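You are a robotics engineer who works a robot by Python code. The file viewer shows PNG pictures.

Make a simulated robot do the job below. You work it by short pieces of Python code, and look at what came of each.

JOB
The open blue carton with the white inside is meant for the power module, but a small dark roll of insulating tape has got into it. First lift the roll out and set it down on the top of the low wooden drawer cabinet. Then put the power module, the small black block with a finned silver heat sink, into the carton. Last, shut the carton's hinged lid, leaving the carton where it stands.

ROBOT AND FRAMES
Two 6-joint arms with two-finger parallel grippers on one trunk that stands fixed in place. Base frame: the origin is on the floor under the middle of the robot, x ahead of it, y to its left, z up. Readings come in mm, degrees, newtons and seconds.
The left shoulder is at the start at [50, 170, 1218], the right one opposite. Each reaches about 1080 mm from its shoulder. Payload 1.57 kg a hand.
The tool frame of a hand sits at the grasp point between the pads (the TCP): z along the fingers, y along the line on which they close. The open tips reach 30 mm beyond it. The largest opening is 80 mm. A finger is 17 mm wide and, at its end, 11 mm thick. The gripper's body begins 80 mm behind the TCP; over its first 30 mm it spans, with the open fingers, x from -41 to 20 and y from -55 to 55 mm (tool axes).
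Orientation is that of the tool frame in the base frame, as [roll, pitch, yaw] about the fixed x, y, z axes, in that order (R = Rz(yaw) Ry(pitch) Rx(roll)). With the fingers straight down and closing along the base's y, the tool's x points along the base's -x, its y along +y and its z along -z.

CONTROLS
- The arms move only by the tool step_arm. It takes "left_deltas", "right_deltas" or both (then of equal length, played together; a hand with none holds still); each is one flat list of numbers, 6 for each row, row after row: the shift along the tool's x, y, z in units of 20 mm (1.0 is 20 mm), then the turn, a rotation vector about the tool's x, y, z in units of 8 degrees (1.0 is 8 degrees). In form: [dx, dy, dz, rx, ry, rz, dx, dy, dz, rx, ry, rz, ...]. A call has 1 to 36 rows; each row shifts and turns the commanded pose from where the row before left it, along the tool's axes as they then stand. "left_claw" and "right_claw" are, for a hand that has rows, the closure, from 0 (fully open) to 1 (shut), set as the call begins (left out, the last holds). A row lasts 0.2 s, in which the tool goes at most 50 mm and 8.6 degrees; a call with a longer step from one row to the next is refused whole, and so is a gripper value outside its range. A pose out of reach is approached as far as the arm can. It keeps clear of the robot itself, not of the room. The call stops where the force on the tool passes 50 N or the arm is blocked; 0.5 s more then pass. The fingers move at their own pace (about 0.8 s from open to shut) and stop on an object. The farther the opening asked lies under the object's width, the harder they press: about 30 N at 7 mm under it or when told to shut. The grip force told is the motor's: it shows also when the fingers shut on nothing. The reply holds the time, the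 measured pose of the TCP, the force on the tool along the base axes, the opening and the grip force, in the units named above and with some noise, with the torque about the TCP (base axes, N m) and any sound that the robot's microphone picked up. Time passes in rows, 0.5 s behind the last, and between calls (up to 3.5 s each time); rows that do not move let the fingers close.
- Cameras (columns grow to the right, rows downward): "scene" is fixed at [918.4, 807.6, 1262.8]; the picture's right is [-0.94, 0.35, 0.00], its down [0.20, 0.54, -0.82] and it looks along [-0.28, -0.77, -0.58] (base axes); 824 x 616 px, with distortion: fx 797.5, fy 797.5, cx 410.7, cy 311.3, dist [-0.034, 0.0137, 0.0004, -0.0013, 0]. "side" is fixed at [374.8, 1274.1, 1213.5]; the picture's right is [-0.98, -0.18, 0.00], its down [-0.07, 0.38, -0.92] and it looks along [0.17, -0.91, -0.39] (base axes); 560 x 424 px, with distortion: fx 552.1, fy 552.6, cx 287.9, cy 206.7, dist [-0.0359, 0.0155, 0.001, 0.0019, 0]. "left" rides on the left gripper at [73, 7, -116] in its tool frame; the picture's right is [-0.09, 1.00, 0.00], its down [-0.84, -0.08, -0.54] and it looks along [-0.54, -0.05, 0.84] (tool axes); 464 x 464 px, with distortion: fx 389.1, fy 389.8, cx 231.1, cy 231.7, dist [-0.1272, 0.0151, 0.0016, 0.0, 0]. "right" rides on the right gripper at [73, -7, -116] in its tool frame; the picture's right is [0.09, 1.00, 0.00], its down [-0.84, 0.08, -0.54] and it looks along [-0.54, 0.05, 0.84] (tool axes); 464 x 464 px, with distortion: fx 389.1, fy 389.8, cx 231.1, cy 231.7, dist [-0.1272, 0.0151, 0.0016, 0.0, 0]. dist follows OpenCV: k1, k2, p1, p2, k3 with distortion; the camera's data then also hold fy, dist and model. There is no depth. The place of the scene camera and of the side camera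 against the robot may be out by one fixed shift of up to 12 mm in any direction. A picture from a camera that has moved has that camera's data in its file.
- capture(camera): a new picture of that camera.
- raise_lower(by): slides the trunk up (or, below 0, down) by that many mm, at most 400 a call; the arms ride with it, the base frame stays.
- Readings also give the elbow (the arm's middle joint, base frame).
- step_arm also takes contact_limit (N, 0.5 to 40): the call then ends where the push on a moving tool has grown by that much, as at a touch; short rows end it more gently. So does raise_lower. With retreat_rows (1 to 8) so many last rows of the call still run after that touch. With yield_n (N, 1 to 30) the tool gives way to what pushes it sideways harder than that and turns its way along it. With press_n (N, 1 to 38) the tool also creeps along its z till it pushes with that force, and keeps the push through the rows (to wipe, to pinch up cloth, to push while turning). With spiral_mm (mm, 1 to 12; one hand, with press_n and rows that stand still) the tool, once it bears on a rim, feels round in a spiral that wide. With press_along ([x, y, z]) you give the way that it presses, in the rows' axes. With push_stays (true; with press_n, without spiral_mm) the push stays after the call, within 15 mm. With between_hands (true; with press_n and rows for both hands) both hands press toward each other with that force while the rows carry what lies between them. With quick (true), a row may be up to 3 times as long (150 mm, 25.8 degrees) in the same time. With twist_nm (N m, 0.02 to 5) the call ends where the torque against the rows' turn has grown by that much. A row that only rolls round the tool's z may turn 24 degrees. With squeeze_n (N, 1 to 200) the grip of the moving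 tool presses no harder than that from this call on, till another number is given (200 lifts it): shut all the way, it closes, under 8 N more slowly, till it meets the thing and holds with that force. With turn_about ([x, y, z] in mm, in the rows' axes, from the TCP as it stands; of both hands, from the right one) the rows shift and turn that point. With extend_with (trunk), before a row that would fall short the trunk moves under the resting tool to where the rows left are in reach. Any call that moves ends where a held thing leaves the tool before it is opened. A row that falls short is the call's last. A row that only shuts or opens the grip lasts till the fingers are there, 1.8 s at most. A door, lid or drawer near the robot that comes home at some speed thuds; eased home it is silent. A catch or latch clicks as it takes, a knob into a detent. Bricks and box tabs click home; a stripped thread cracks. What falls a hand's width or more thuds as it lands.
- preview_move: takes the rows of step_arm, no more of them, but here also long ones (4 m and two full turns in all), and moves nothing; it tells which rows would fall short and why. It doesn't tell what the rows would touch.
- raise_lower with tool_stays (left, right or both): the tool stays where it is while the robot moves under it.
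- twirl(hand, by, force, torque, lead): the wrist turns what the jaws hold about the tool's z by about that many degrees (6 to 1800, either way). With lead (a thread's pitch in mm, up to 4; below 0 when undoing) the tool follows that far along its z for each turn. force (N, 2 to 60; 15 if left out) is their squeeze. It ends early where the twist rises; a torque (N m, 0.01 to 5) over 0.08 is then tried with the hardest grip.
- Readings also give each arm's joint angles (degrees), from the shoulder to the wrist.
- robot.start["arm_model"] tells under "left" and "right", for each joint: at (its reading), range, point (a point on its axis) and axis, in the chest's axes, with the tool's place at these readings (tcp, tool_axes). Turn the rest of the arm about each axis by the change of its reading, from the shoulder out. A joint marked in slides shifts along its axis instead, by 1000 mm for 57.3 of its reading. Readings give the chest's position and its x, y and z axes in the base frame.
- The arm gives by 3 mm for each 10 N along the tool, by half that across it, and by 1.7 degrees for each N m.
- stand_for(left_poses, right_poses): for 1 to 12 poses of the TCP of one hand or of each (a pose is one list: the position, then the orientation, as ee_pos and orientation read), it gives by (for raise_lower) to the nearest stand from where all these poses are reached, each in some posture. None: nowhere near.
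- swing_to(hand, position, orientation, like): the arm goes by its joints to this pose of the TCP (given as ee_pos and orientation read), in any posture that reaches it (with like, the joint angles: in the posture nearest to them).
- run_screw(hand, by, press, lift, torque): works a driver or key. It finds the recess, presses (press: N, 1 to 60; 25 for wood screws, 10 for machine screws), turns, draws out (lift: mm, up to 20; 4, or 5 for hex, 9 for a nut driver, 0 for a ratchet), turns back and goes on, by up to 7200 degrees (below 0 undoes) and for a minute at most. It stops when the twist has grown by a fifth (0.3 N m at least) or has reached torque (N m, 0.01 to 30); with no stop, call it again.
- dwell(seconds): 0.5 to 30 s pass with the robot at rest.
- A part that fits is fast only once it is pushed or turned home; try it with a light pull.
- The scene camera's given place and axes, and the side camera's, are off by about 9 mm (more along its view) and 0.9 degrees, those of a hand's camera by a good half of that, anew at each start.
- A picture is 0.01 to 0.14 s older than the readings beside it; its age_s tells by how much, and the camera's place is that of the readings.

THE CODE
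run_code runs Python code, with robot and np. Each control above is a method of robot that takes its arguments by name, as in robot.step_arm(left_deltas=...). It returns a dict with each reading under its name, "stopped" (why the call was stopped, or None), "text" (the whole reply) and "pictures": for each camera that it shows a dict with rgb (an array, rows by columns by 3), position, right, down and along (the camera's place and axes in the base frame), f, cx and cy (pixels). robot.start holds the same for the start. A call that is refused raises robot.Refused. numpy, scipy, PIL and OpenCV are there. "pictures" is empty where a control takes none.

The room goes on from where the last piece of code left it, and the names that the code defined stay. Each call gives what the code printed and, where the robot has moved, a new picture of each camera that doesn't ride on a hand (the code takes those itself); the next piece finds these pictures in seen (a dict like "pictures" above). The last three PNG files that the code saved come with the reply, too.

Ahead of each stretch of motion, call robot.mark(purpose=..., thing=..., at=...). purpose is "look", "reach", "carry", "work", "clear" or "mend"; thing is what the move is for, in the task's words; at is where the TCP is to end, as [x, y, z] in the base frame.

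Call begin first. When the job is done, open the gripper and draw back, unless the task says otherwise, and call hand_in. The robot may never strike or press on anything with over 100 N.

Request:
begin()

```text
The code runs in /workdir/runs/start0.
time: 0.0
left_ee_pos: [792.5, 170.6, 995.6]
left_orientation: [180.0, -0.1, -180.0]
left_contact_force: [0.0, 1.0, 0.1]
left_torque: [-0.03, -0.01, -0.01]
left_width: 79.9
left_gripper_force: 0.0
left_joint angles: [0.0, 0.0, 8.6, 11.0, 0.0, -90.0, 0.0]
left_elbow: [692.2, 171.0, 1218.7]
right_ee_pos: [764.7, -89.0, 996.5]
right_orientation: [180.0, -0.1, 180.0]
right_contact_force: [0.4, 0.0, -0.1]
right_torque: [0.02, -0.03, -0.02]
right_width: 80.1
right_gripper_force: 0.1
right_joint angles: [-6.4, 0.0, 7.9, 10.4, 0.0, -90.0, 6.4]
right_elbow: [663.5, -100.6, 1217.8]
trunk travel left (down, up): [-723.0, 247.0]
chest position: [3.6, 0.1, 1218.8]
chest axes: [[1.0, -0.0002, -0.0017], [0.0002, 1.0, -0.0001], [0.0017, 0.0001, 1.0]]
at 0 s; pictures: scene, side
```

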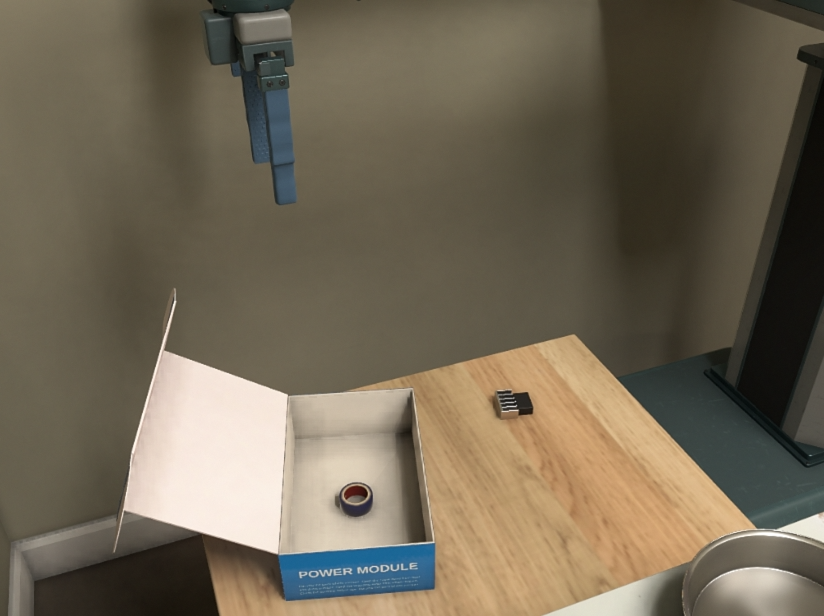

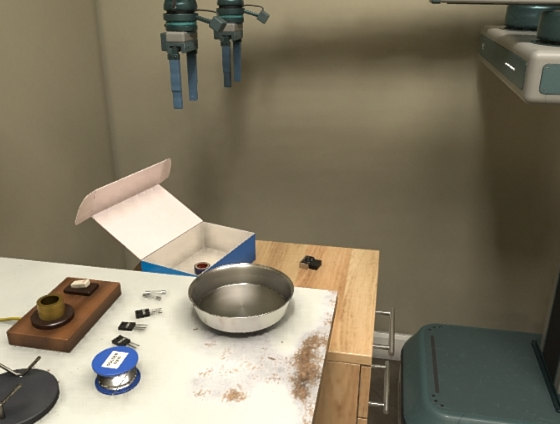

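```python
import numpy as np, cv2
from PIL import Image
print(robot.start.keys())
print(robot.start['arm_model'])
P={}
for c in ['scene','side','left','right']:
    r=robot.capture(camera=c)
    p=r['pictures'][c]; P[c]=p
    print(c,{k:v for k,v in p.items() if k!='rgb'})
    Image.fromarray(p['rgb']).save(c+'0.png')
print(r['text'])
import os; print(os.getcwd())
```

```text
dict_keys(['stopped', 'text', 'time', 'left_ee_pos', 'left_orientation', 'left_contact_force', 'left_torque', 'left_width', 'left_gripper_force', 'left_joint angles', 'left_elbow', 'right_ee_pos', 'right_orientation', 'right_contact_force', 'right_torque', 'right_width', 'right_gripper_force', 'right_joint angles', 'right_elbow', 'trunk travel left (down, up)', 'chest position', 'chest axes', 'pictures', 'arm_model'])
{'left': {'at': [0.0, 0.0, 8.57, 11.0, 0.0, -89.96, 0.0], 'range': [[-107.0, 107.0], [0.0, 0.0], [0.0, 14.0], [0.0, 14.0], [-164.0, 164.0], [-115.0, 115.0], [-172.0, 172.0]], 'point': [[48.1, 169.9, -109.2], [47.9, 169.9, 0.8], [477.5, 169.9, 1.6], [689.6, 169.9, 1.9], [689.6, 169.9, 1.9], [789.6, 169.9, 2.1], [789.7, 169.9, -62.9]], 'axis': [[-0.0017, -0.0001, 1.0], [0.0, 0.0, 0.0], [1.0, 0.0, 0.0017], [1.0, 0.0, 0.0017], [-1.0, 0.0, -0.0017], [0.0, -1.0, -0.0001], [-0.0024, -0.0001, 1.0]], 'slides': [False, False, True, True, False, False, False], 'tcp': [790.1, 169.9, -217.9], 'tool_axes': [[-1.0, 0.0, -0.0024], [0.0, 1.0, 0.0001], [0.0024, 0.0001, -1.0]]}, 'right': {'at': [-6.39, 0.01, 7.85, 10.37, -0.01, -89.96, 6.4], 'range': [[-107.0, 107.0], [0.0, 0.0], [0.0, 14.0], [0.0, 14.0], [-164.0, 164.0], [-115.0, 115.0], [-172.0, 172.0]], 'point': [[48.1, -170.1, -109.2], [47.9, -170.1, 0.8], [462.4, -123.7, 1.5], [662.1, -101.4, 1.9], [662.1, -101.4, 1.9], [761.4, -90.2, 2.0], [761.6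, -90.2, -63.0]], 'axis': [[0.0017, 0.0001, -1.0], [0.0, 0.0, 0.0], [0.9938, 0.1113, 0.0017], [0.9938, 0.1113, 0.0017], [0.9938, 0.1113, 0.0017], [0.1113, -0.9938, 0.0002], [0.0025, 0.0001, -1.0]], 'slides': [False, False, True, True, False, False, False], 'tcp': [762.0, -90.2, -218.0], 'tool_axes': [[-1.0, 0.0001, -0.0025], [0.0001, 1.0, 0.0001], [0.0025, 0.0001, -1.0]]}}
scene {'position': array([ 918.4,  807.6, 1262.8]), 'right': array([-0.9371,  0.3492,  0.    ]), 'down': array([ 0.2017,  0.5412, -0.8163]), 'along': array([-0.285 , -0.765 , -0.5776]), 'f': 797.5, 'cx': 410.7, 'cy': 311.3, 'fy': 797.5, 'dist': array([-0.034 ,  0.0137,  0.0004, -0.0013,  0.    ]), 'model': 'radial', 'age_s': 0.039}
side {'position': array([ 374.8, 1274.1, 1213.5]), 'right': array([-0.9831, -0.1833,  0.    ]), 'down': array([-0.071 ,  0.3804, -0.9221]), 'along': array([ 0.169 , -0.9064, -0.387 ]), 'f': 552.1, 'cx': 287.9, 'cy': 206.7, 'fy': 552.6, 'dist': array([-0.0359,  0.0155,  0.001 ,  0.0019,  0.    ]), 'model': 'radial', 'age_s': 0.097}
left {'position': array([ 720.9,  177.1, 1112.8]), 'right': array([ 0.0932,  0.9956, -0.0015]), 'down': array([ 0.8379, -0.0776,  0.5402]), 'along': array([ 0.5378, -0.0516, -0.8415]), 'f': 389.1, 'cx': 231.1, 'cy': 231.7, 'fy': 389.8, 'dist': array([-0.1272,  0.0151,  0.0016,  0.    ,  0.    ]), 'model': 'radial', 'age_s': 0.017}
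right {'position': array([ 692.6,  -96.3, 1111.9]), 'right': array([-0.0928,  0.9957,  0.0017]), 'down': array([0.837 , 0.0771, 0.5417]), 'along': array([ 0.5392,  0.0516, -0.8406]), 'f': 389.1, 'cx': 231.1, 'cy': 231.7, 'fy': 389.8, 'dist': array([-0.1272,  0.0151,  0.0016,  0.    ,  0.    ]), 'model': 'radial', 'age_s': 0.039}
taken
/workdir/runs/start0
at 0 s; pictures: side0.png, left0.png, right0.png
```

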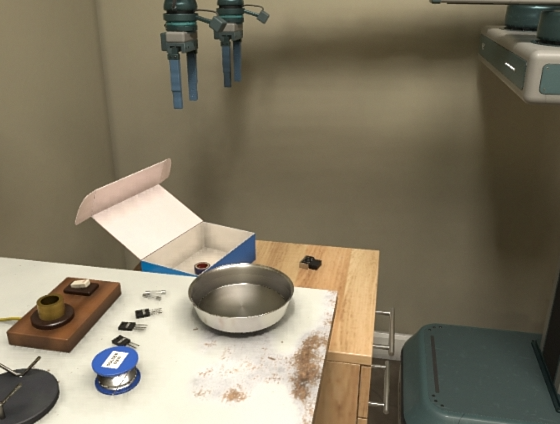

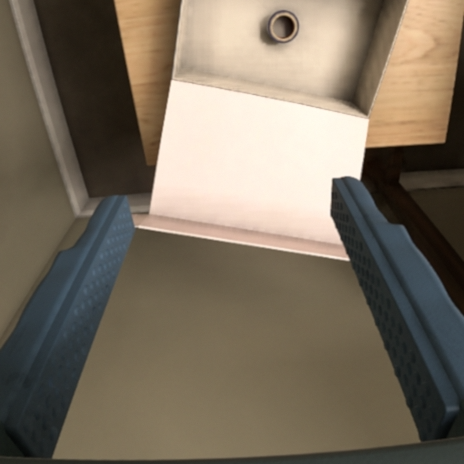

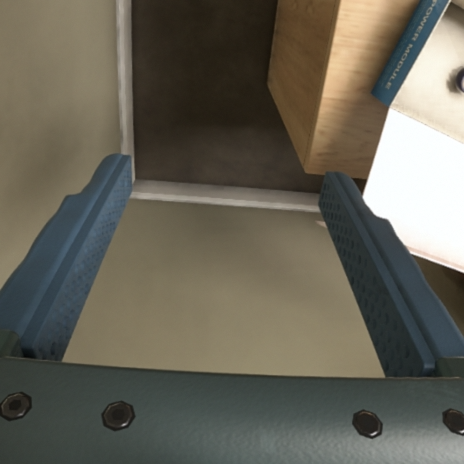

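```python
def crop(p,box,s,name,grid=20):
    im=p['rgb'] if isinstance(p,dict) else p
    x0,y0,x1,y1=box
    c=cv2.resize(im[y0:y1,x0:x1],None,fx=s,fy=s,interpolation=cv2.INTER_CUBIC)
    c=np.ascontiguousarray(c)
    if grid:
        for x in range((x0//grid+1)*grid,x1,grid):
            X=int((x-x0+.5)*s); cv2.line(c,(X,0),(X,8),(255,255,0),1); cv2.putText(c,str(x),(X-12,20),0,0.35,(255,255,0),1)
            for y in range((y0//grid+1)*grid,y1,grid):
                Y=int((y-y0+.5)*s); cv2.circle(c,(X,Y),1,(0,255,0),-1)
        for y in range((y0//grid+1)*grid,y1,grid):
            Y=int((y-y0+.5)*s); cv2.line(c,(0,Y),(8,Y),(255,255,0),1); cv2.putText(c,str(y),(10,Y+4),0,0.35,(255,255,0),1)
    Image.fromarray(c).save(name)
def K(p): return np.array([[p['f'],0,p['cx']],[0,p['fy'],p['cy']],[0,0,1.]])
def Rc(p): return np.array([p['right'],p['down'],p['along']])
def ray(p,uv):
    n=cv2.undistortPoints(np.array([[uv]],float),K(p),np.array(p['dist'])).ravel()
    d=Rc(p).T@np.array([n[0],n[1],1]); return np.array(p['position']),d/np.linalg.norm(d)
def onz(p,uv,z):
    o,d=ray(p,uv); return o+d*(z-o[2])/d[2]
def proj(p,X):
    X=np.atleast_2d(np.array(X,float)); Xc=(X-p['position'])@Rc(p).T
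    uv,_=cv2.projectPoints(Xc,np.zeros(3),np.zeros(3),K(p),np.array(p['dist'])); return uv.reshape(-1,2)
def tri(obs):
    A=np.zeros((3,3));b=np.zeros(3)
    for p,uv in obs:
        o,d=ray(p,uv);M=np.eye(3)-np.outer(d,d);A+=M;b+=M@o
    X=np.linalg.solve(A,b)
    return X,[np.round(proj(p,X)[0]-uv,1) for p,uv in obs]
np.set_printoptions(precision=1,suppress=True)
crop(P['scene'],(100,270,460,616),3,'a.png')
crop(P['side'],(60,140,340,300),4,'b.png')
crop(P['left'],(110,0,464,280),3,'c.png')
```

```text
at 0 s; pictures: a.png, b.png, c.png
```

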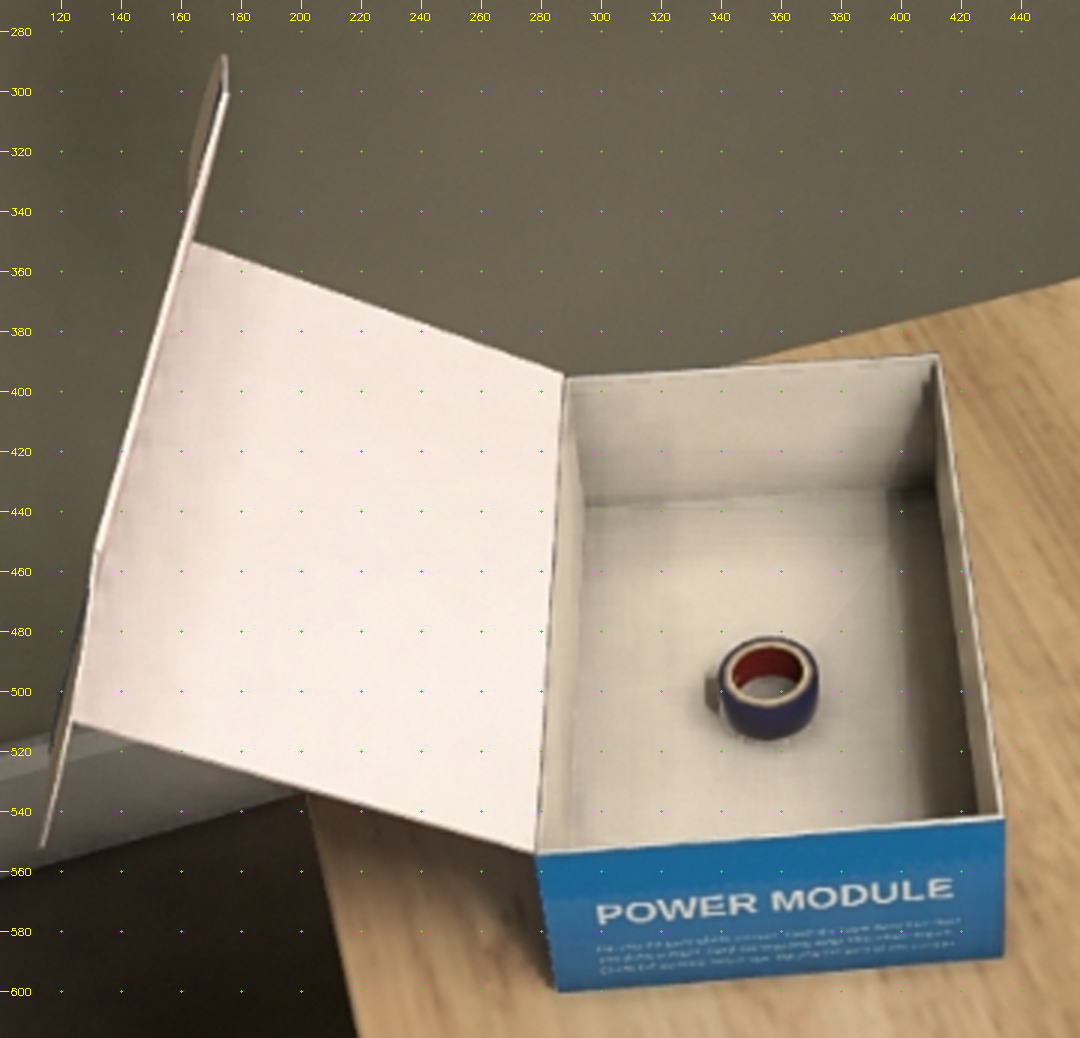

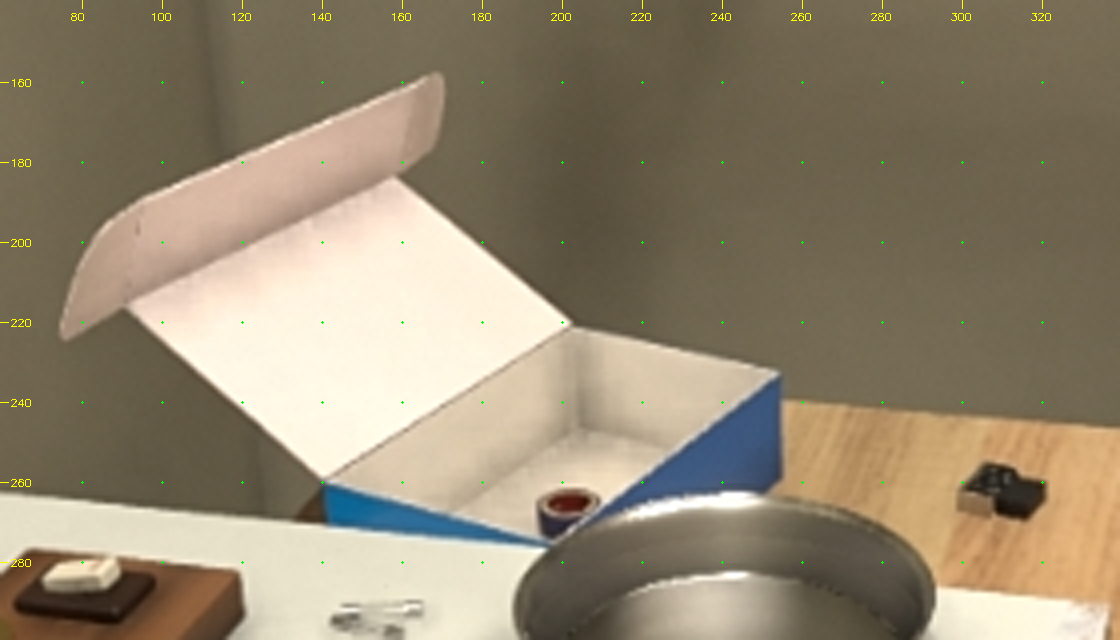

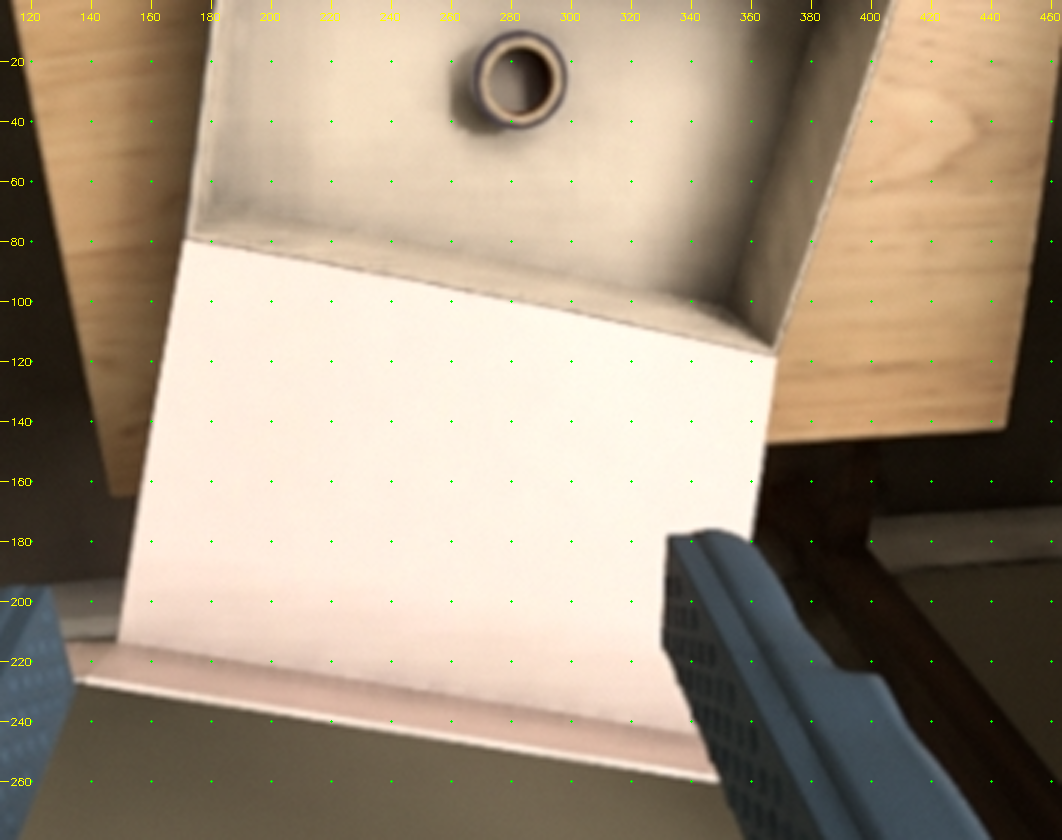

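```python
S,D,L,Rr=P['scene'],P['side'],P['left'],P['right']
pts={
'hinge_far(-y)':[(S,(287.7,394.7)),(D,(202.5,220.7)),(L,(171.5,78.5)),(Rr,(389.5,107))],
'hinge_near(+y)':[(S,(278.3,553.7)),(D,(140.7,259.7)),(L,(368.3,118))],
'front_far':[(S,(412.3,387.3)),(D,(254.5,232.7))],
'lid_far':[(S,(163.3,350)),(D,(158.3,183.5)),(L,(149,213.3))],
'lid_near':[(S,(123.5,510)),(D,(91,215.7))],
'roll_top':[(S,(355.7,493.7)),(D,(201.7,265)),(L,(283,26))],
'module':[(S,(513,403)),(D,(310,261))],
}
T={}
for k,o in pts.items():
    X,e=tri(o);T[k]=X;print(k,X,e)
    if len(o)>2: print('    S+D',tri(o[:2])[0],' S+L',tri([o[0],o[2]])[0],' D+L',tri([o[1],o[2]])[0])
crop(S,(480,375,550,435),14,'a.png',10)
crop(D,(285,240,335,285),18,'b.png',10)
crop(Rr,(260,0,464,280),4,'c.png')
```

```text
hinge_far(-y) [801.9 103.2 655.1] [array([ 4.9, -4.5]), array([1.6, 2. ]), array([2.2, 0.6]), array([-2.7,  8. ])]
    S+D [807.  107.4 658.3]  S+L [805.1  98.1 644.5]  D+L [802.9 102.3 659.8]
hinge_near(+y) [866.7 326.9 661.9] [array([ 2.1, -2.7]), array([-0.3,  1.1]), array([0. , 1.9])]
    S+D [867.8 327.1 662.5]  S+L [867.3 327.3 658.5]  D+L [864.9 326.3 664. ]
front_far [667.4 142.2 654.9] [array([ 0.8, -2.9]), array([-0.9,  1.2])]
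lid_far [931.9  64.1 729.1] [array([-0.8, -5.8]), array([-0.5,  2. ]), array([ 1.4, -0.6])]
    S+D [929.6  73.9 733.7]  S+L [934.4  61.2 721. ]  D+L [930.   63.9 734.3]
lid_near [986.2 299.6 741.3] [array([ 1.8, -3.9]), array([-1.3,  1.1])]
roll_top [765.2 235.1 609. ] [array([ 2.7, -3.6]), array([0.4, 1.4]), array([0.7, 4.3])]
    S+D [767.7 236.8 610.6]  S+L [764.4 234.1 602.2]  D+L [762.9 234.9 612.7]
module [534.8 149.  595.9] [array([ 1. , -3.5]), array([-1.1,  1.6])]
at 0 s; pictures: a.png, b.png, c.png
```

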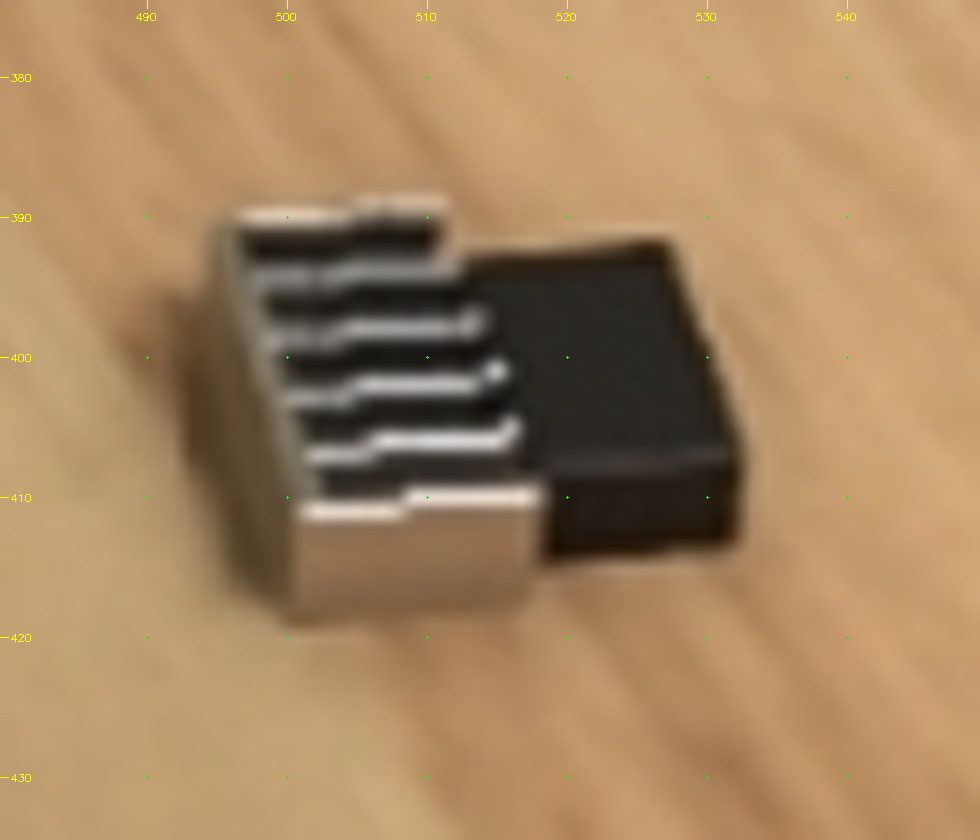

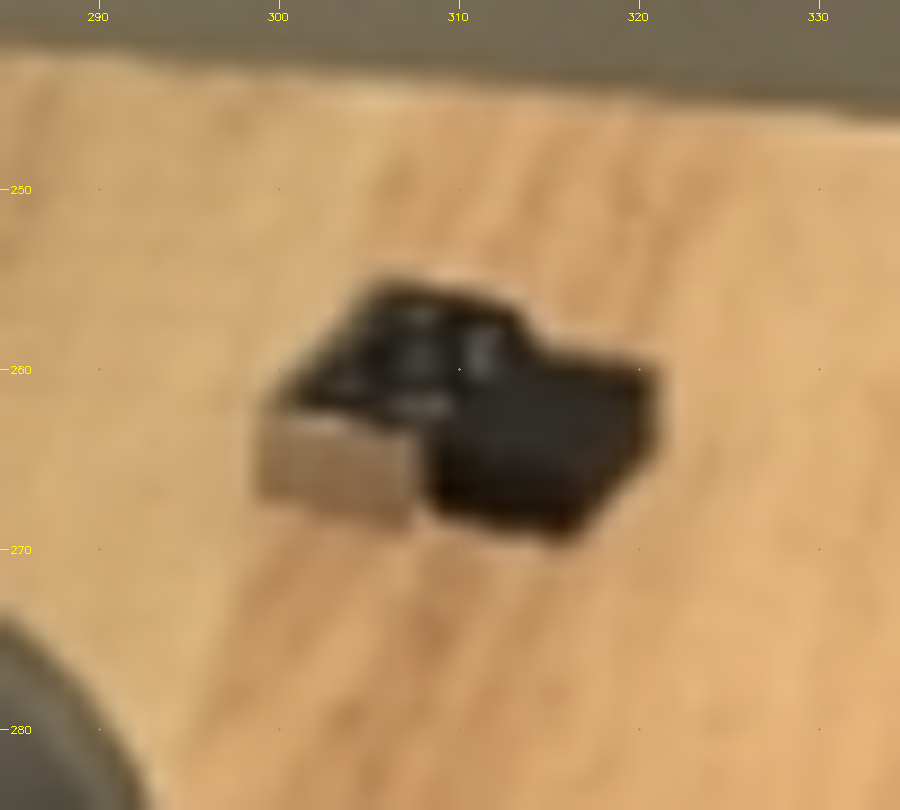

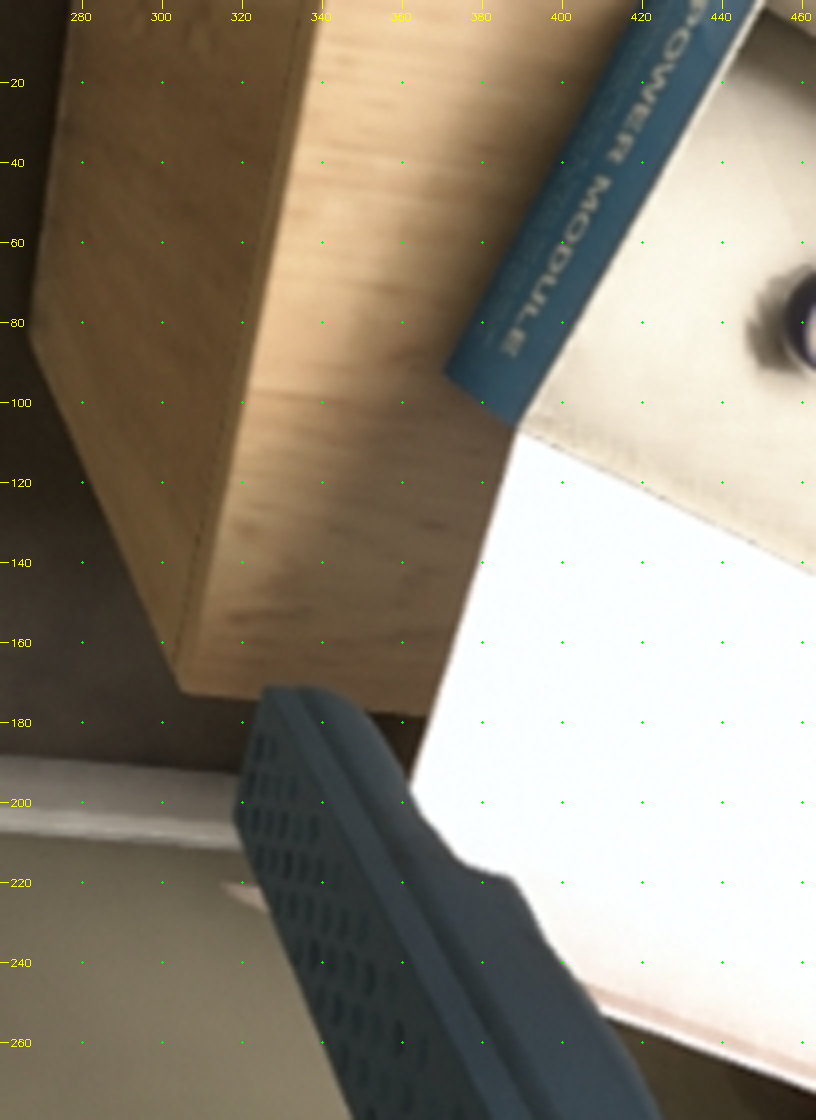

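```python
crop(S,(220,110,330,220),9,'a.png',10)
crop(D,(155,50,255,120),11,'b.png',10)
crop(L,(0,150,464,464),2.4,'c.png',20)
def Rrpy(o):
    from scipy.spatial.transform import Rotation as Ro
    return Ro.from_euler('xyz',o,degrees=True).as_matrix()
for h in ['left','right']:
    p=np.array(robot.start[h+'_ee_pos']);R=Rrpy(robot.start[h+'_orientation'])
    for sy in (-1,1):
        for yy in (40,51):
            for sx in (-1,1):
                X=p+R@np.array([sx*8.5,sy*yy,30]); print(h,sx,sy*yy,X,proj(S,X),proj(D,X),proj(P[h],X))
```

```text
left -1 -40 [800.9 130.6 965.6] [[271.6 149. ]] [[192.3  98.5]] [[143.  211.5]]
left 1 -40 [783.9 130.6 965.6] [[289.9 146.3]] [[199.7  98.8]] [[134.5 176.2]]
left -1 -51 [800.9 119.6 965.6] [[269.  144.4]] [[194.   97.5]] [[118.8 213.6]]
left 1 -51 [783.9 119.6 965.6] [[287.1 141.8]] [[201.4  97.8]] [[109.2 178.7]]
left -1 40 [800.9 210.6 965.6] [[292.2 186. ]] [[179.1 106.4]] [[326.9 196.5]]
left 1 40 [783.9 210.6 965.6] [[312.1 182.7]] [[186.9 106.7]] [[328.2 159.6]]
left -1 51 [800.9 221.6 965.6] [[295.4 191.6]] [[177.2 107.6]] [[352.2 194.6]]
left 1 51 [783.9 221.6 965.6] [[315.5 188.3]] [[185.1 107.9]] [[354.9 157.6]]
right -1 -40 [ 773.1 -129.   966.5] [[247.3  59.8]] [[236.4  78.4]] [[136.4 199.1]]
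right 1 -40 [ 756.1 -129.   966.5] [[261.7  58.1]] [[242.7  78.6]] [[135.  161.9]]
right -1 -51 [ 773.1 -140.   966.5] [[245.6  57. ]] [[237.5  77.7]] [[110.8 197.1]]
right 1 -51 [ 756.1 -140.   966.5] [[259.8  55.4]] [[243.8  77.8]] [[108.1 160. ]]
right -1 40 [773.1 -49.  966.5] [[261.3  81.5]] [[227.7  83.9]] [[321.6 214. ]]
right 1 40 [756.1 -49.  966.5] [[276.6  79.6]] [[234.3  84.1]] [[330.2 178.6]]
right -1 51 [773.1 -38.  966.5] [[263.4  84.7]] [[226.5  84.7]] [[345.9 216.1]]
right 1 51 [756.1 -38.  966.5] [[278.9  82.8]] [[233.1  84.9]] [[355.7 181.1]]
at 0 s; pictures: a.png, b.png, c.png
```

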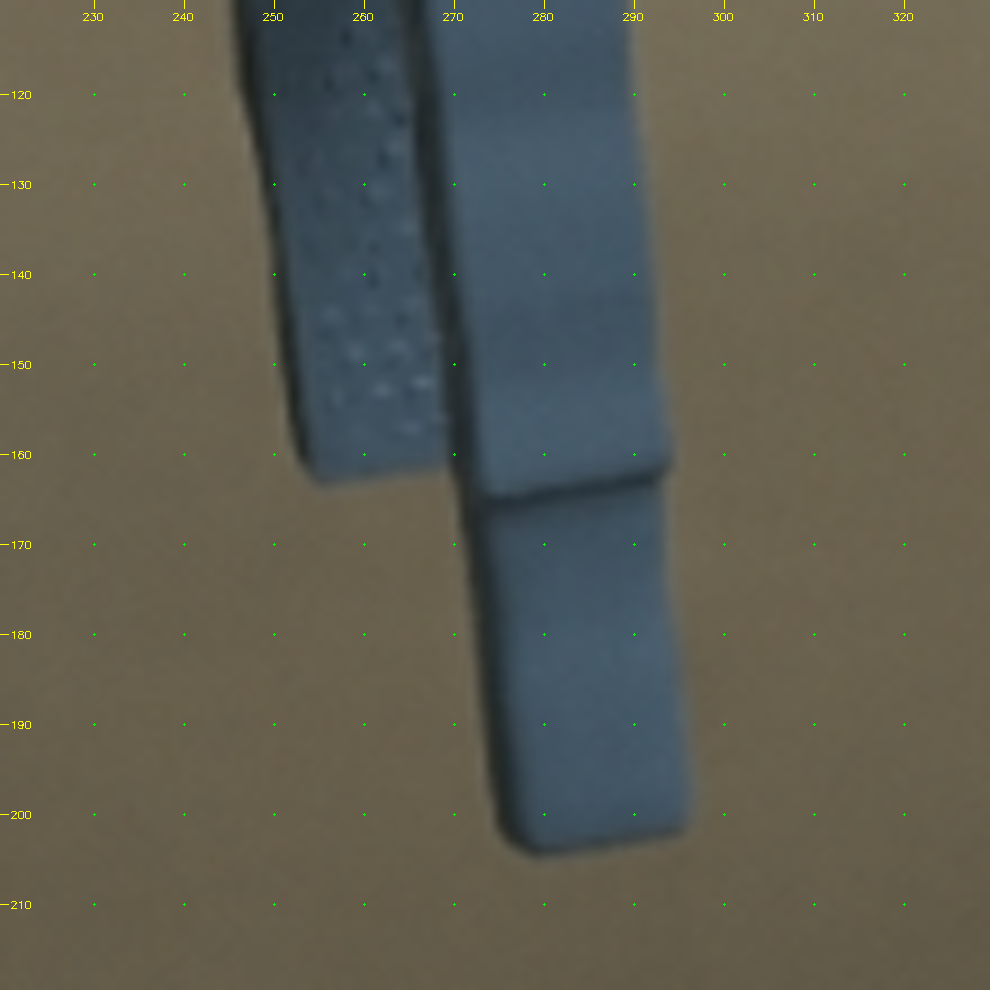

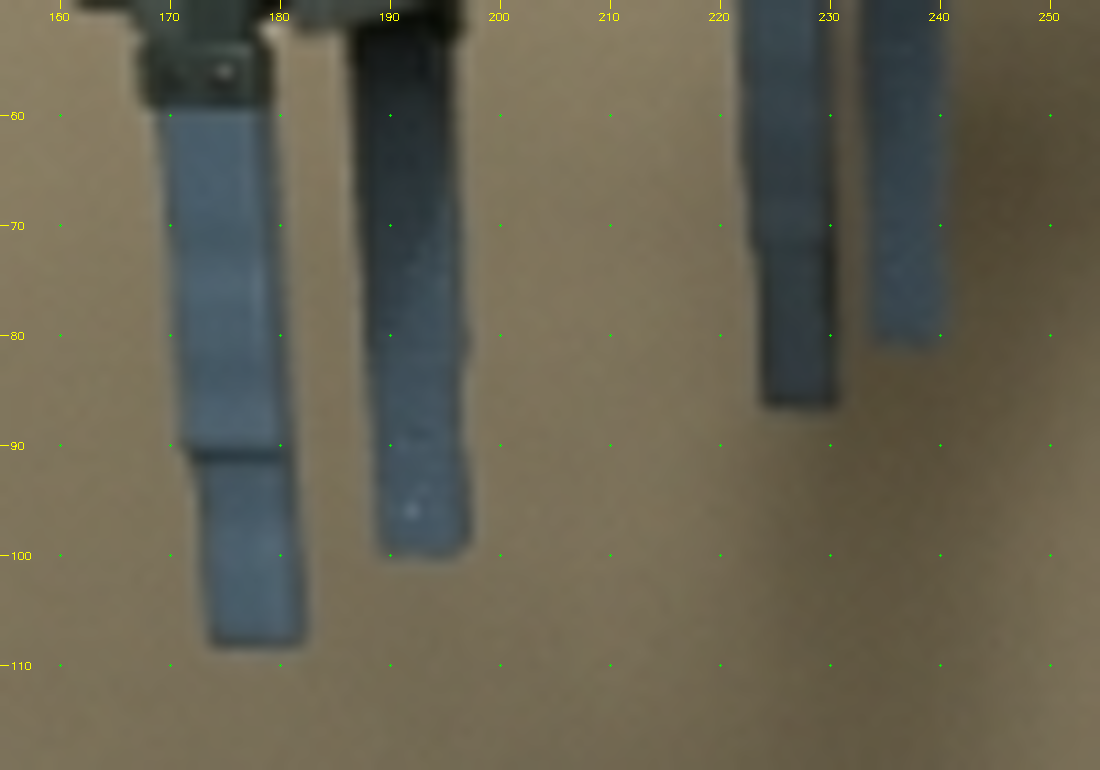

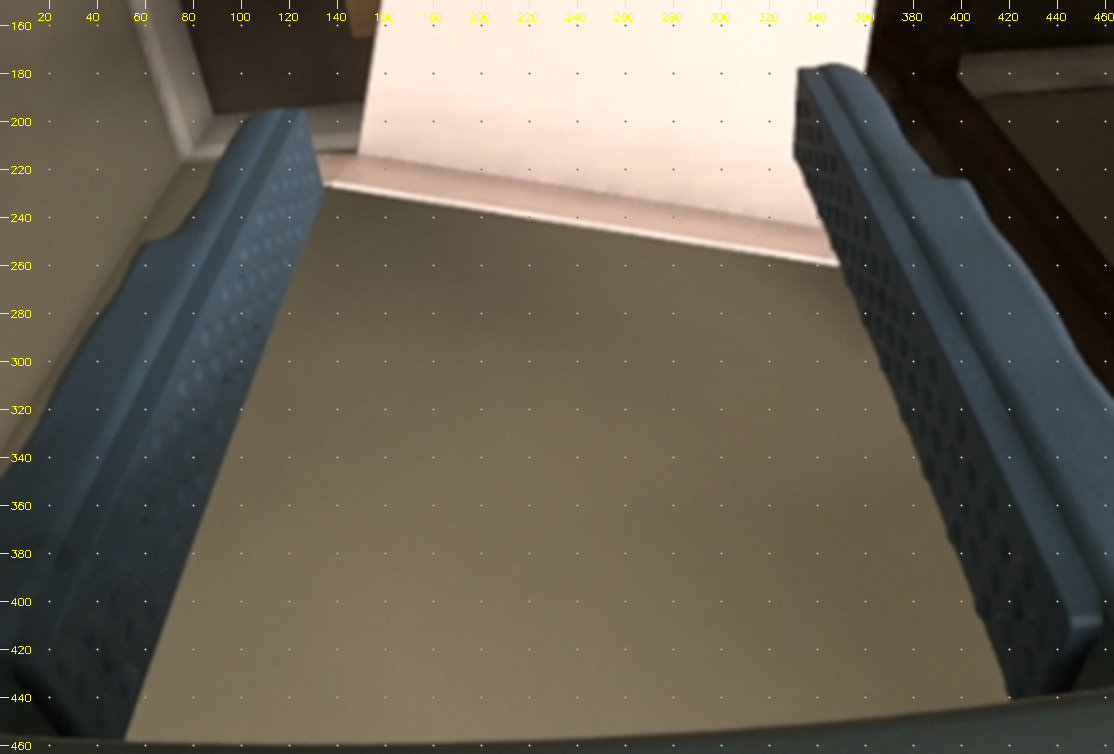

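```python
from scipy.spatial.transform import Rotation as Ro
from scipy.optimize import least_squares
def corr(p,c):
    # c: 3 shift (camera axes, mm) + 3 rotvec (camera axes, deg)
    R=Rc(p); U,_,Vt=np.linalg.svd(R); R=U@Vt
    q=dict(p); q['position']=np.array(p['position'])+R.T@c[:3]
    R2=Ro.from_rotvec(np.radians(c[3:6])).as_matrix().T@R
    q['right'],q['down'],q['along']=R2
    return q
def toolpt(r,h,v): return np.array(r[h+'_ee_pos'])+Rrpy(r[h+'_orientation'])@np.array(v,float)
st=robot.start
names=['hx','hy','yaw','Lb','Db','zt','z0','ang','Ll','rx','ry','rh','cx0','cx1','cy0','cy1','cyaw','tip']
x0=dict(hx=835,hy=215,yaw=-16,Lb=232,Db=142,zt=658,z0=590,ang=150,Ll=145,rx=765,ry=235,rh=19,cx0=400,cx1=880,cy0=60,cy1=480,cyaw=0,tip=30)
def boxpt(m,u,v,z):
    a=np.radians(m['yaw']); return np.array([m['hx']+u*np.cos(a)-v*np.sin(a),m['hy']+u*np.sin(a)+v*np.cos(a),z])
def lidpt(m,s,v,n=0,ang=None):
    t=np.radians(m['ang'] if ang is None else ang)
    # s along lid, n = outward normal
    return boxpt(m,-s*np.cos(t)+n*np.sin(t),v,m['zt']+s*np.sin(t)+n*np.cos(t))
def cab(m,i,j):
    a=np.radians(m['cyaw']);u=m['cx%d'%i]-640;v=m['cy%d'%j]-270
    return np.array([640+u*np.cos(a)-v*np.sin(a),270+u*np.sin(a)+v*np.cos(a),m['z0']])
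OBS=[]
def ob(cam,p,f,uv,s=0.7): OBS.append((cam,p,f,np.array(uv,float),s))
hf=lambda m:boxpt(m,0,-m['Lb']/2,m['zt']); hn=lambda m:boxpt(m,0,m['Lb']/2,m['zt'])
ff=lambda m:boxpt(m,-m['Db'],-m['Lb']/2,m['zt']); fn=lambda m:boxpt(m,-m['Db'],m['Lb']/2,m['zt'])
for c,p,uv in [('S',S,(287.7,394.7)),('D',D,(202.5,220.7)),('L',L,(171.5,78.5)),('R',Rr,(388.3,106.5))]: ob(c,p,hf,uv)
for c,p,uv in [('S',S,(278.3,554)),('D',D,(140.7,259.7)),('L',L,(368.3,118))]: ob(c,p,hn,uv)
for c,p,uv in [('S',S,(412.5,387.2)),('D',D,(254.7,232.7))]: ob(c,p,ff,uv)
ob('S',S,fn,(434.3,542.3))
ob('S',S,lambda m:boxpt(m,-m['Db'],m['Lb']/2,m['z0']),(434,588.3))
ob('S',S,lambda m:boxpt(m,0,m['Lb']/2,m['z0']),(285.3,600.3))
ob('R',Rr,lambda m:boxpt(m,0,-m['Lb']/2,m['z0']),(370.5,92.5))
ob('D',D,lambda m:boxpt(m,-m['Db'],-m['Lb']/2,m['z0']),(255,259.5),1)
for c,p,uv in [('S',S,(163.3,350)),('D',D,(158.3,183.5)),('L',L,(149,213.3))]: ob(c,p,lambda m:lidpt(m,m['Ll'],-m['Lb']/2),uv,1.2)
for c,p,uv in [('S',S,(123.5,510)),('D',D,(91,215.7))]: ob(c,p,lambda m:lidpt(m,m['Ll'],m['Lb']/2),uv,1.2)
for c,p,uv in [('S',S,(355.7,493.5)),('D',D,(201.7,265)),('L',L,(283,26))]: ob(c,p,lambda m:np.array([m['rx'],m['ry'],m['z0']+m['rh']]),uv)
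ob('S',S,lambda m:cab(m,0,0),(574,335),1); ob('D',D,lambda m:cab(m,0,0),(379.5,250),1)
ob('L',L,lambda m:cab(m,1,0),(146,165),1); ob('R',Rr,lambda m:cab(m,1,0),(308,172.5),2)
ob('L',L,lambda m:cab(m,1,1),(445,142),1)
# fingers
def fo(cam,p,r,h,v,uv,s=1.2): ob(cam,p,lambda m:toolpt(r,h,[v[0],v[1],m['tip']]),uv,s)
fo('L',L,st,'left',(8.5,-40),(125.5,195),2.5);fo('L',L,st,'left',(-8.5,-40),(134.5,229),2.5)
fo('L',L,st,'left',(8.5,40),(332.5,178),2.5);fo('L',L,st,'left',(-8.5,40),(330.5,214.5),2.5)
fo('R',Rr,st,'right',(8.5,40),(325.5,171),2.5);fo('R',Rr,st,'right',(-8.5,40),(318,204),2.5)
fo('R',Rr,st,'right',(8.5,-40),(131,155),2.5);fo('R',Rr,st,'right',(-8.5,-40),(132.5,190),2.5)
fo('S',S,st,'left',(0,-40),(263,162.3));fo('S',S,st,'left',(0,47),(287,203.3))
fo('D',D,st,'left',(0,-40),(192.7,100.3),.7);fo('D',D,st,'left',(0,47),(177.6,108.7),.7)
fo('D',D,st,'right',(0,-40),(237,81.2),.7);fo('D',D,st,'right',(0,47),(227,86.8),.7)
cams=['S','D','L','R']
def fit(verbose=True):
    global M,C
    def un(x): return dict(zip(names,x[:len(names)])),{c:x[len(names)+6*i:len(names)+6*i+6] for i,c in enumerate(cams)}
    def res(x):
        m,cc=un(x);r=[];cache={}
        for c,p,f,uv,s in OBS:
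            if id(p) not in cache: cache[id(p)]=corr(p,cc[c])
            r+=list((proj(cache[id(p)],f(m))[0]-uv)/s)
        for c in cams:
            sg=[7,7,10,.6,.6,.6] if c in 'SD' else [3,3,5,.35,.35,.35]
            r+=list(cc[c]/sg)
        r.append((m['tip']-30)/1)
        return np.array(r)
    x=np.r_[[x0[n] for n in names],np.zeros(24)]
    o=least_squares(res,x,loss='soft_l1',f_scale=2)
    M,C=un(o.x);sd=np.sqrt(np.diag(np.linalg.pinv(o.jac.T@o.jac)))
    print({n:(round(float(M[n]),1),round(float(s),1)) for n,s in zip(names,sd)})
    for c in cams: print(c,np.round(C[c],2).tolist())
    if verbose:
        for c,p,f,uv,s in OBS:
            e=proj(corr(p,C[c]),f(M))[0]-uv
            if np.linalg.norm(e)>1.5*s: print(c,uv,e)
    print('cost',o.cost)
fit()
```

```text
{'hx': (823.7, 1.2), 'hy': (213.8, 1.4), 'yaw': (-15.8, 0.3), 'Lb': (226.1, 1.5), 'Db': (145.2, 1.1), 'zt': (666.8, 2.3), 'z0': (597.4, 2.9), 'ang': (149.7, 0.5), 'Ll': (146.7, 1.2), 'rx': (753.7, 1.4), 'ry': (233.6, 1.7), 'rh': (20.4, 1.4), 'cx0': (367.3, 3.7), 'cx1': (916.5, 2.2), 'cy0': (41.1, 2.5), 'cy1': (459.9, 3.6), 'cyaw': (-0.2, 0.3), 'tip': (29.8, 1.0)}
S [9.91, -3.17, -4.32, 0.69, 0.36, 0.53]
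D [5.56, 2.15, 1.79, 0.37, 0.2, -0.49]
L [0.87, -6.96, 8.04, 0.41, 0.01, -0.04]
R [0.53, 3.33, -1.68, -0.16, 0.43, 0.29]
S [123.5 510. ] [-1.7 -0.8]
cost 18.22680340912851
at 0 s; pictures: none, as the robot has not moved
```

```python
Sc,Dc,Lc,Rcc=[corr(p,C[c]) for p,c in zip([S,D,L,Rr],cams)]
z0=M['z0']
print('roll dia',np.linalg.norm(onz(Sc,(339.3,496),z0+17)-onz(Sc,(372.5,496),z0+17)),np.linalg.norm(onz(Lc,(267.3,26),z0+18)-onz(Lc,(298.7,26),z0+18)))
print('module bottom',[onz(Sc,uv,z0) for uv in [(500,419),(517.3,418),(518.5,414.7),(532,413.5)]])
print('module bottom D',[onz(Dc,uv,z0) for uv in [(298.8,267.3),(307.5,269),(316.3,269.7),(321,265)]])
for h in (12,14,16):
    print(h,'top',[onz(Sc,uv,z0+h) for uv in [(501,411.3),(518,410),(496,390),(511.5,388.7),(527.3,391.7),(532.5,407)]])
print('module tri',tri([(Sc,(501,411.3)),(Dc,(299,262.3))]),tri([(Sc,(527.3,391.7)),(Dc,(321,259.7))]))
def tobox(X):
    a=np.radians(M['yaw']);d=np.array(X[:2])-[M['hx'],M['hy']]
    return np.array([d[0]*np.cos(a)+d[1]*np.sin(a),-d[0]*np.sin(a)+d[1]*np.cos(a),X[2]-M['zt']])
def tolid(X,ang=None):
    u,v,w=tobox(X);t=np.radians(M['ang'] if ang is None else ang)
    return np.array([-u*np.cos(t)+w*np.sin(t),v,u*np.sin(t)+w*np.cos(t)])
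for n,o in {'ear near tip':[(Sc,(114,552)),(Dc,(75.5,224))],'flap near corner':[(Sc,(132,453)),(Dc,(95,189.5))],'flap far corner':[(Sc,(175.3,301)),(Dc,(161.5,160.5))],'ear far top':[(Sc,(174,288)),(Dc,(169.5,158))]}.items():
    X,e=tri(o);print(n,X,e,'lid s,v,n',tolid(X))
print('table corner',tri([(Sc,(824,512)),(Dc,(337,291))]))
for z in (720,740,760): print(z,onz(Sc,(545,614),z),onz(Sc,(824,512),z),onz(Dc,(337,291),z),onz(Dc,(0,258),z))
def rows_to(p0,R0,way):
    out=[];p=np.array(p0,float);R=R0
    for p1,R1 in way:
        out+=list(R.T@(np.array(p1)-p)/20)+list(np.degrees(Ro.from_matrix(R.T@R1).as_rotvec())/8)
        p=np.array(p1,float);R=R1
    return [float(v) for v in out]
def down(yaw): return Rrpy([180,0,180+yaw])
p0=st['left_ee_pos'];R0=Rrpy(st['left_orientation'])
print(robot.preview_move(left_deltas=rows_to(p0,R0,[([754,234,750],down(-16)),([754,234,632],down(-16))]))['text'])
print(robot.stand_for(left_poses=[[754,234,632,180,0,164]])['text'])
print(robot.stand_for(left_poses=[[754,234,632,180,0,164],[754,234,732,180,0,164]])['text'])
print(robot.stand_for(left_poses=[[525,150,632,180,0,164]])['text'])
```

```text
roll dia 35.93875028666629 36.09064592651571
module bottom [array([544.4, 163.9, 597.4]), array([523.6, 170.1, 597.4]), array([519.4, 165.2, 597.4]), array([502.7, 169.4, 597.4])]
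module bottom D [array([545.1, 162.7, 597.4]), array([524.2, 166.7, 597.4]), array([504. , 165.9, 597.4]), array([496.3, 141.4, 597.4])]
12 top [array([543.6, 163.4, 609.4]), array([523. , 168.9, 609.4]), array([531.6, 124.7, 609.4]), array([512. , 129.6, 609.4]), array([496. , 142.2, 609.4]), array([503.7, 170.5, 609.4])]
14 top [array([544.7, 165.4, 611.4]), array([524.2, 170.8, 611.4]), array([532.7, 126.8, 611.4]), array([513.2, 131.7, 611.4]), array([497.3, 144.2, 611.4]), array([504.9, 172.4, 611.4])]
16 top [array([545.9, 167.3, 613.4]), array([525.4, 172.8, 613.4]), array([533.9, 128.9, 613.4]), array([514.4, 133.7, 613.4]), array([498.5, 146.3, 613.4]), array([506.2, 174.4, 613.4])]
module tri (array([544.6, 165.1, 611.5]), [array([ 0.1, -0.2]), array([-0.1,  0.1])]) (array([496.8, 143.8, 611.8]), [array([ 0.1, -0.5]), array([-0.2,  0.2])])
ear near tip [986.2 334.8 742.4] [array([-0.3,  0.7]), array([ 0.2, -0.2])] lid s,v,n [144.6 160.8  -3. ]
flap near corner [955.8 294.4 805.8] [array([-0.2,  0.6]), array([ 0.2, -0.2])] lid s,v,n [160.8 113.6 -67.1]
flap far corner [893.8  87.3 809.3] [array([-0.4,  1.4]), array([ 0.3, -0.5])] lid s,v,n [ 159.9 -102.6  -71.6]
ear far top [890.8  47.5 802.3] [array([-0.,  0.]), array([ 0., -0.])] lid s,v,n [ 163.3 -141.7  -61.5]
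table corner (array([428.3, 518.1, 756.6]), [array([ 0.5, -2.1]), array([-0.7,  0.9])])
720 [678.3 498.2 720. ] [396.1 498.7 720. ] [432.2 454.1 720. ] [1073.3  464.   720. ]
740 [686.7 509.7 740. ] [414.9 510.2 740. ] [429.7 487.4 740. ] [1044.7  497.   740. ]
760 [695.2 521.2 760. ] [433.6 521.7 760. ] [427.1 520.7 760. ] [1016.   529.9  760. ]
left hand would fall short: row 1, 2 (row 1: the arm can't take that pose from this posture; short by 256.0 mm and 16.0 degrees; no clear posture reaches the last pose from here; with extend_with the robot looks for a place from which the rows are in reach)
by: None
by: None
by: None
at 0 s; pictures: scene, side
```

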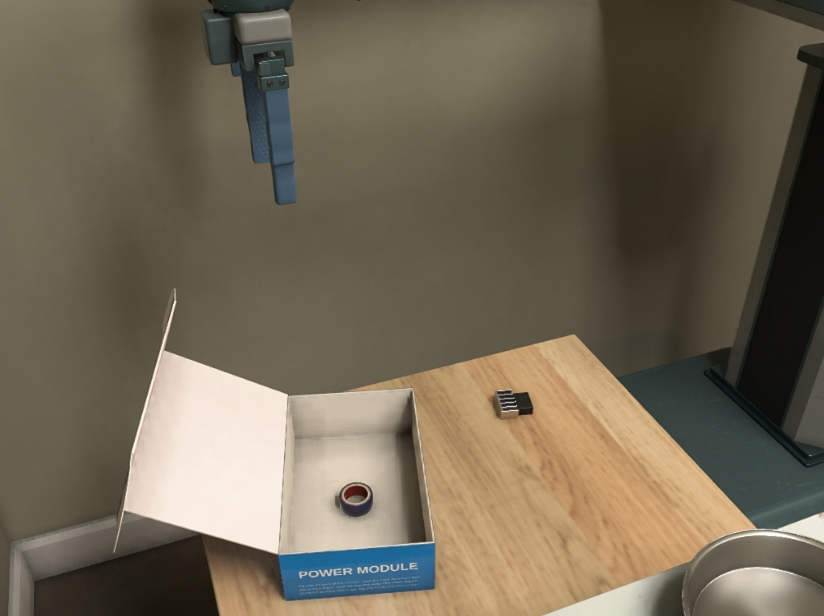

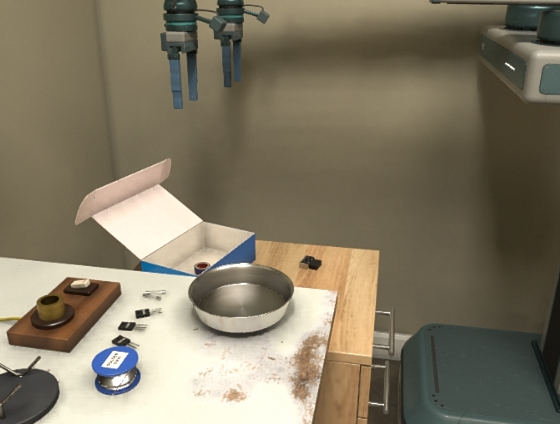

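```python
def pv(way,p0=p0,R0=R0): 
    r=robot.preview_move(left_deltas=rows_to(p0,R0,way)); return r['text']
z=p0[2]
for w in [[754,234,z],[525,150,z],[480,150,z],[450,250,z],[400,200,z],[1000,170,z],[950,170,z],[754,234,z-5],[754,234,z-15],[754,234,z-30],[754,234,z-50],[754,234,z-80],[754,234,z+30]]:
    print(w,pv([(w,down(-16))]))
print(pv([([792,170,z-10*i],down(0)) for i in range(1,30)]))
for zz in (z,z-20,z-50,z-100,z-300,z-350,z-360):
    print(zz,robot.stand_for(left_poses=[[754,234,zz,180,0,164]])['text'])
```

```text
[754, 234, 995.6] every row is in reach
[525, 150, 995.6] every row is in reach
[480, 150, 995.6] every row is in reach
[450, 250, 995.6] every row is in reach
[400, 200, 995.6] left hand would fall short: row 1 (row 1: joint 2, 3 at its end (1 is at the shoulder); short by 57.0 mm and 2.0 degrees; no clear posture reaches the last pose from here; with extend_with the robot looks for a place from which the rows are in reach)
[1000, 170, 995.6] left hand would fall short: row 1 (row 1: joint 2, 3 at its end (1 is at the shoulder); short by 77.0 mm and 6.0 degrees; no clear posture reaches the last pose from here; with extend_with the robot looks for a place from which the rows are in reach)
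[950, 170, 995.6] left hand would fall short: row 1 (row 1: joint 2, 3 at its end (1 is at the shoulder); short by 27.0 mm and 3.0 degrees; no clear posture reaches the last pose from here; with extend_with the robot looks for a place from which the rows are in reach)
[754, 234, 990.6] left hand would fall short: row 1 (row 1: the arm can't take that pose from this posture; short by 37.0 mm and 8.0 degrees; no clear posture reaches the last pose from here; with extend_with the robot looks for a place from which the rows are in reach)
[754, 234, 980.6] left hand would fall short: row 1 (row 1: the arm can't take that pose from this posture; short by 67.0 mm and 14.0 degrees; no clear posture reaches the last pose from here; with extend_with the robot looks for a place from which the rows are in reach)
[754, 234, 965.6] left hand would fall short: row 1 (row 1: the arm can't take that pose from this posture; short by 77.0 mm and 15.0 degrees; no clear posture reaches the last pose from here; with extend_with the robot looks for a place from which the rows are in reach)
[754, 234, 945.6] left hand would fall short: row 1 (row 1: the arm can't take that pose from this posture; short by 88.0 mm and 16.0 degrees; the last pose is in reach with the trunk moved by -50.0 mm; with extend_with the robot looks for a place from which the rows are in reach)
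[754, 234, 915.6] left hand would fall short: row 1 (row 1: the arm can't take that pose from this posture; short by 108.0 mm and 16.0 degrees; no clear posture reaches the last pose from here; with extend_with the robot looks for a place from which the rows are in reach)
[754, 234, 1025.6] left hand would fall short: row 1 (row 1: the arm can't take that pose from this posture; short by 77.0 mm and 15.0 degrees; no clear posture reaches the last pose from here; it does with the tool turned by [-29.0, 8.0, 0.0] degrees about the base axes; with extend_with the robot looks for a place from which the rows are in reach)
left hand would fall short: row 1, 2, 3, 4, 5, 6, 7, 8, 9, 10, 11, 12, 13, 14, 15, 16, 17, 18, 19, 20, 21, 22, 23, 24, 25, 26, 27, 28, 29 (row 1: the arm can't take that pose from this posture; short by 10.0 mm and 0.0 degrees; no clear posture reaches the last pose from here; with extend_with the robot looks for a place from which the rows are in reach)
995.6 by: None
975.6 by: None
945.6 by: None
895.6 by: None
695.6 by: None
645.6 by: None
635.6 by: None
at 0 s; pictures: scene, side
```

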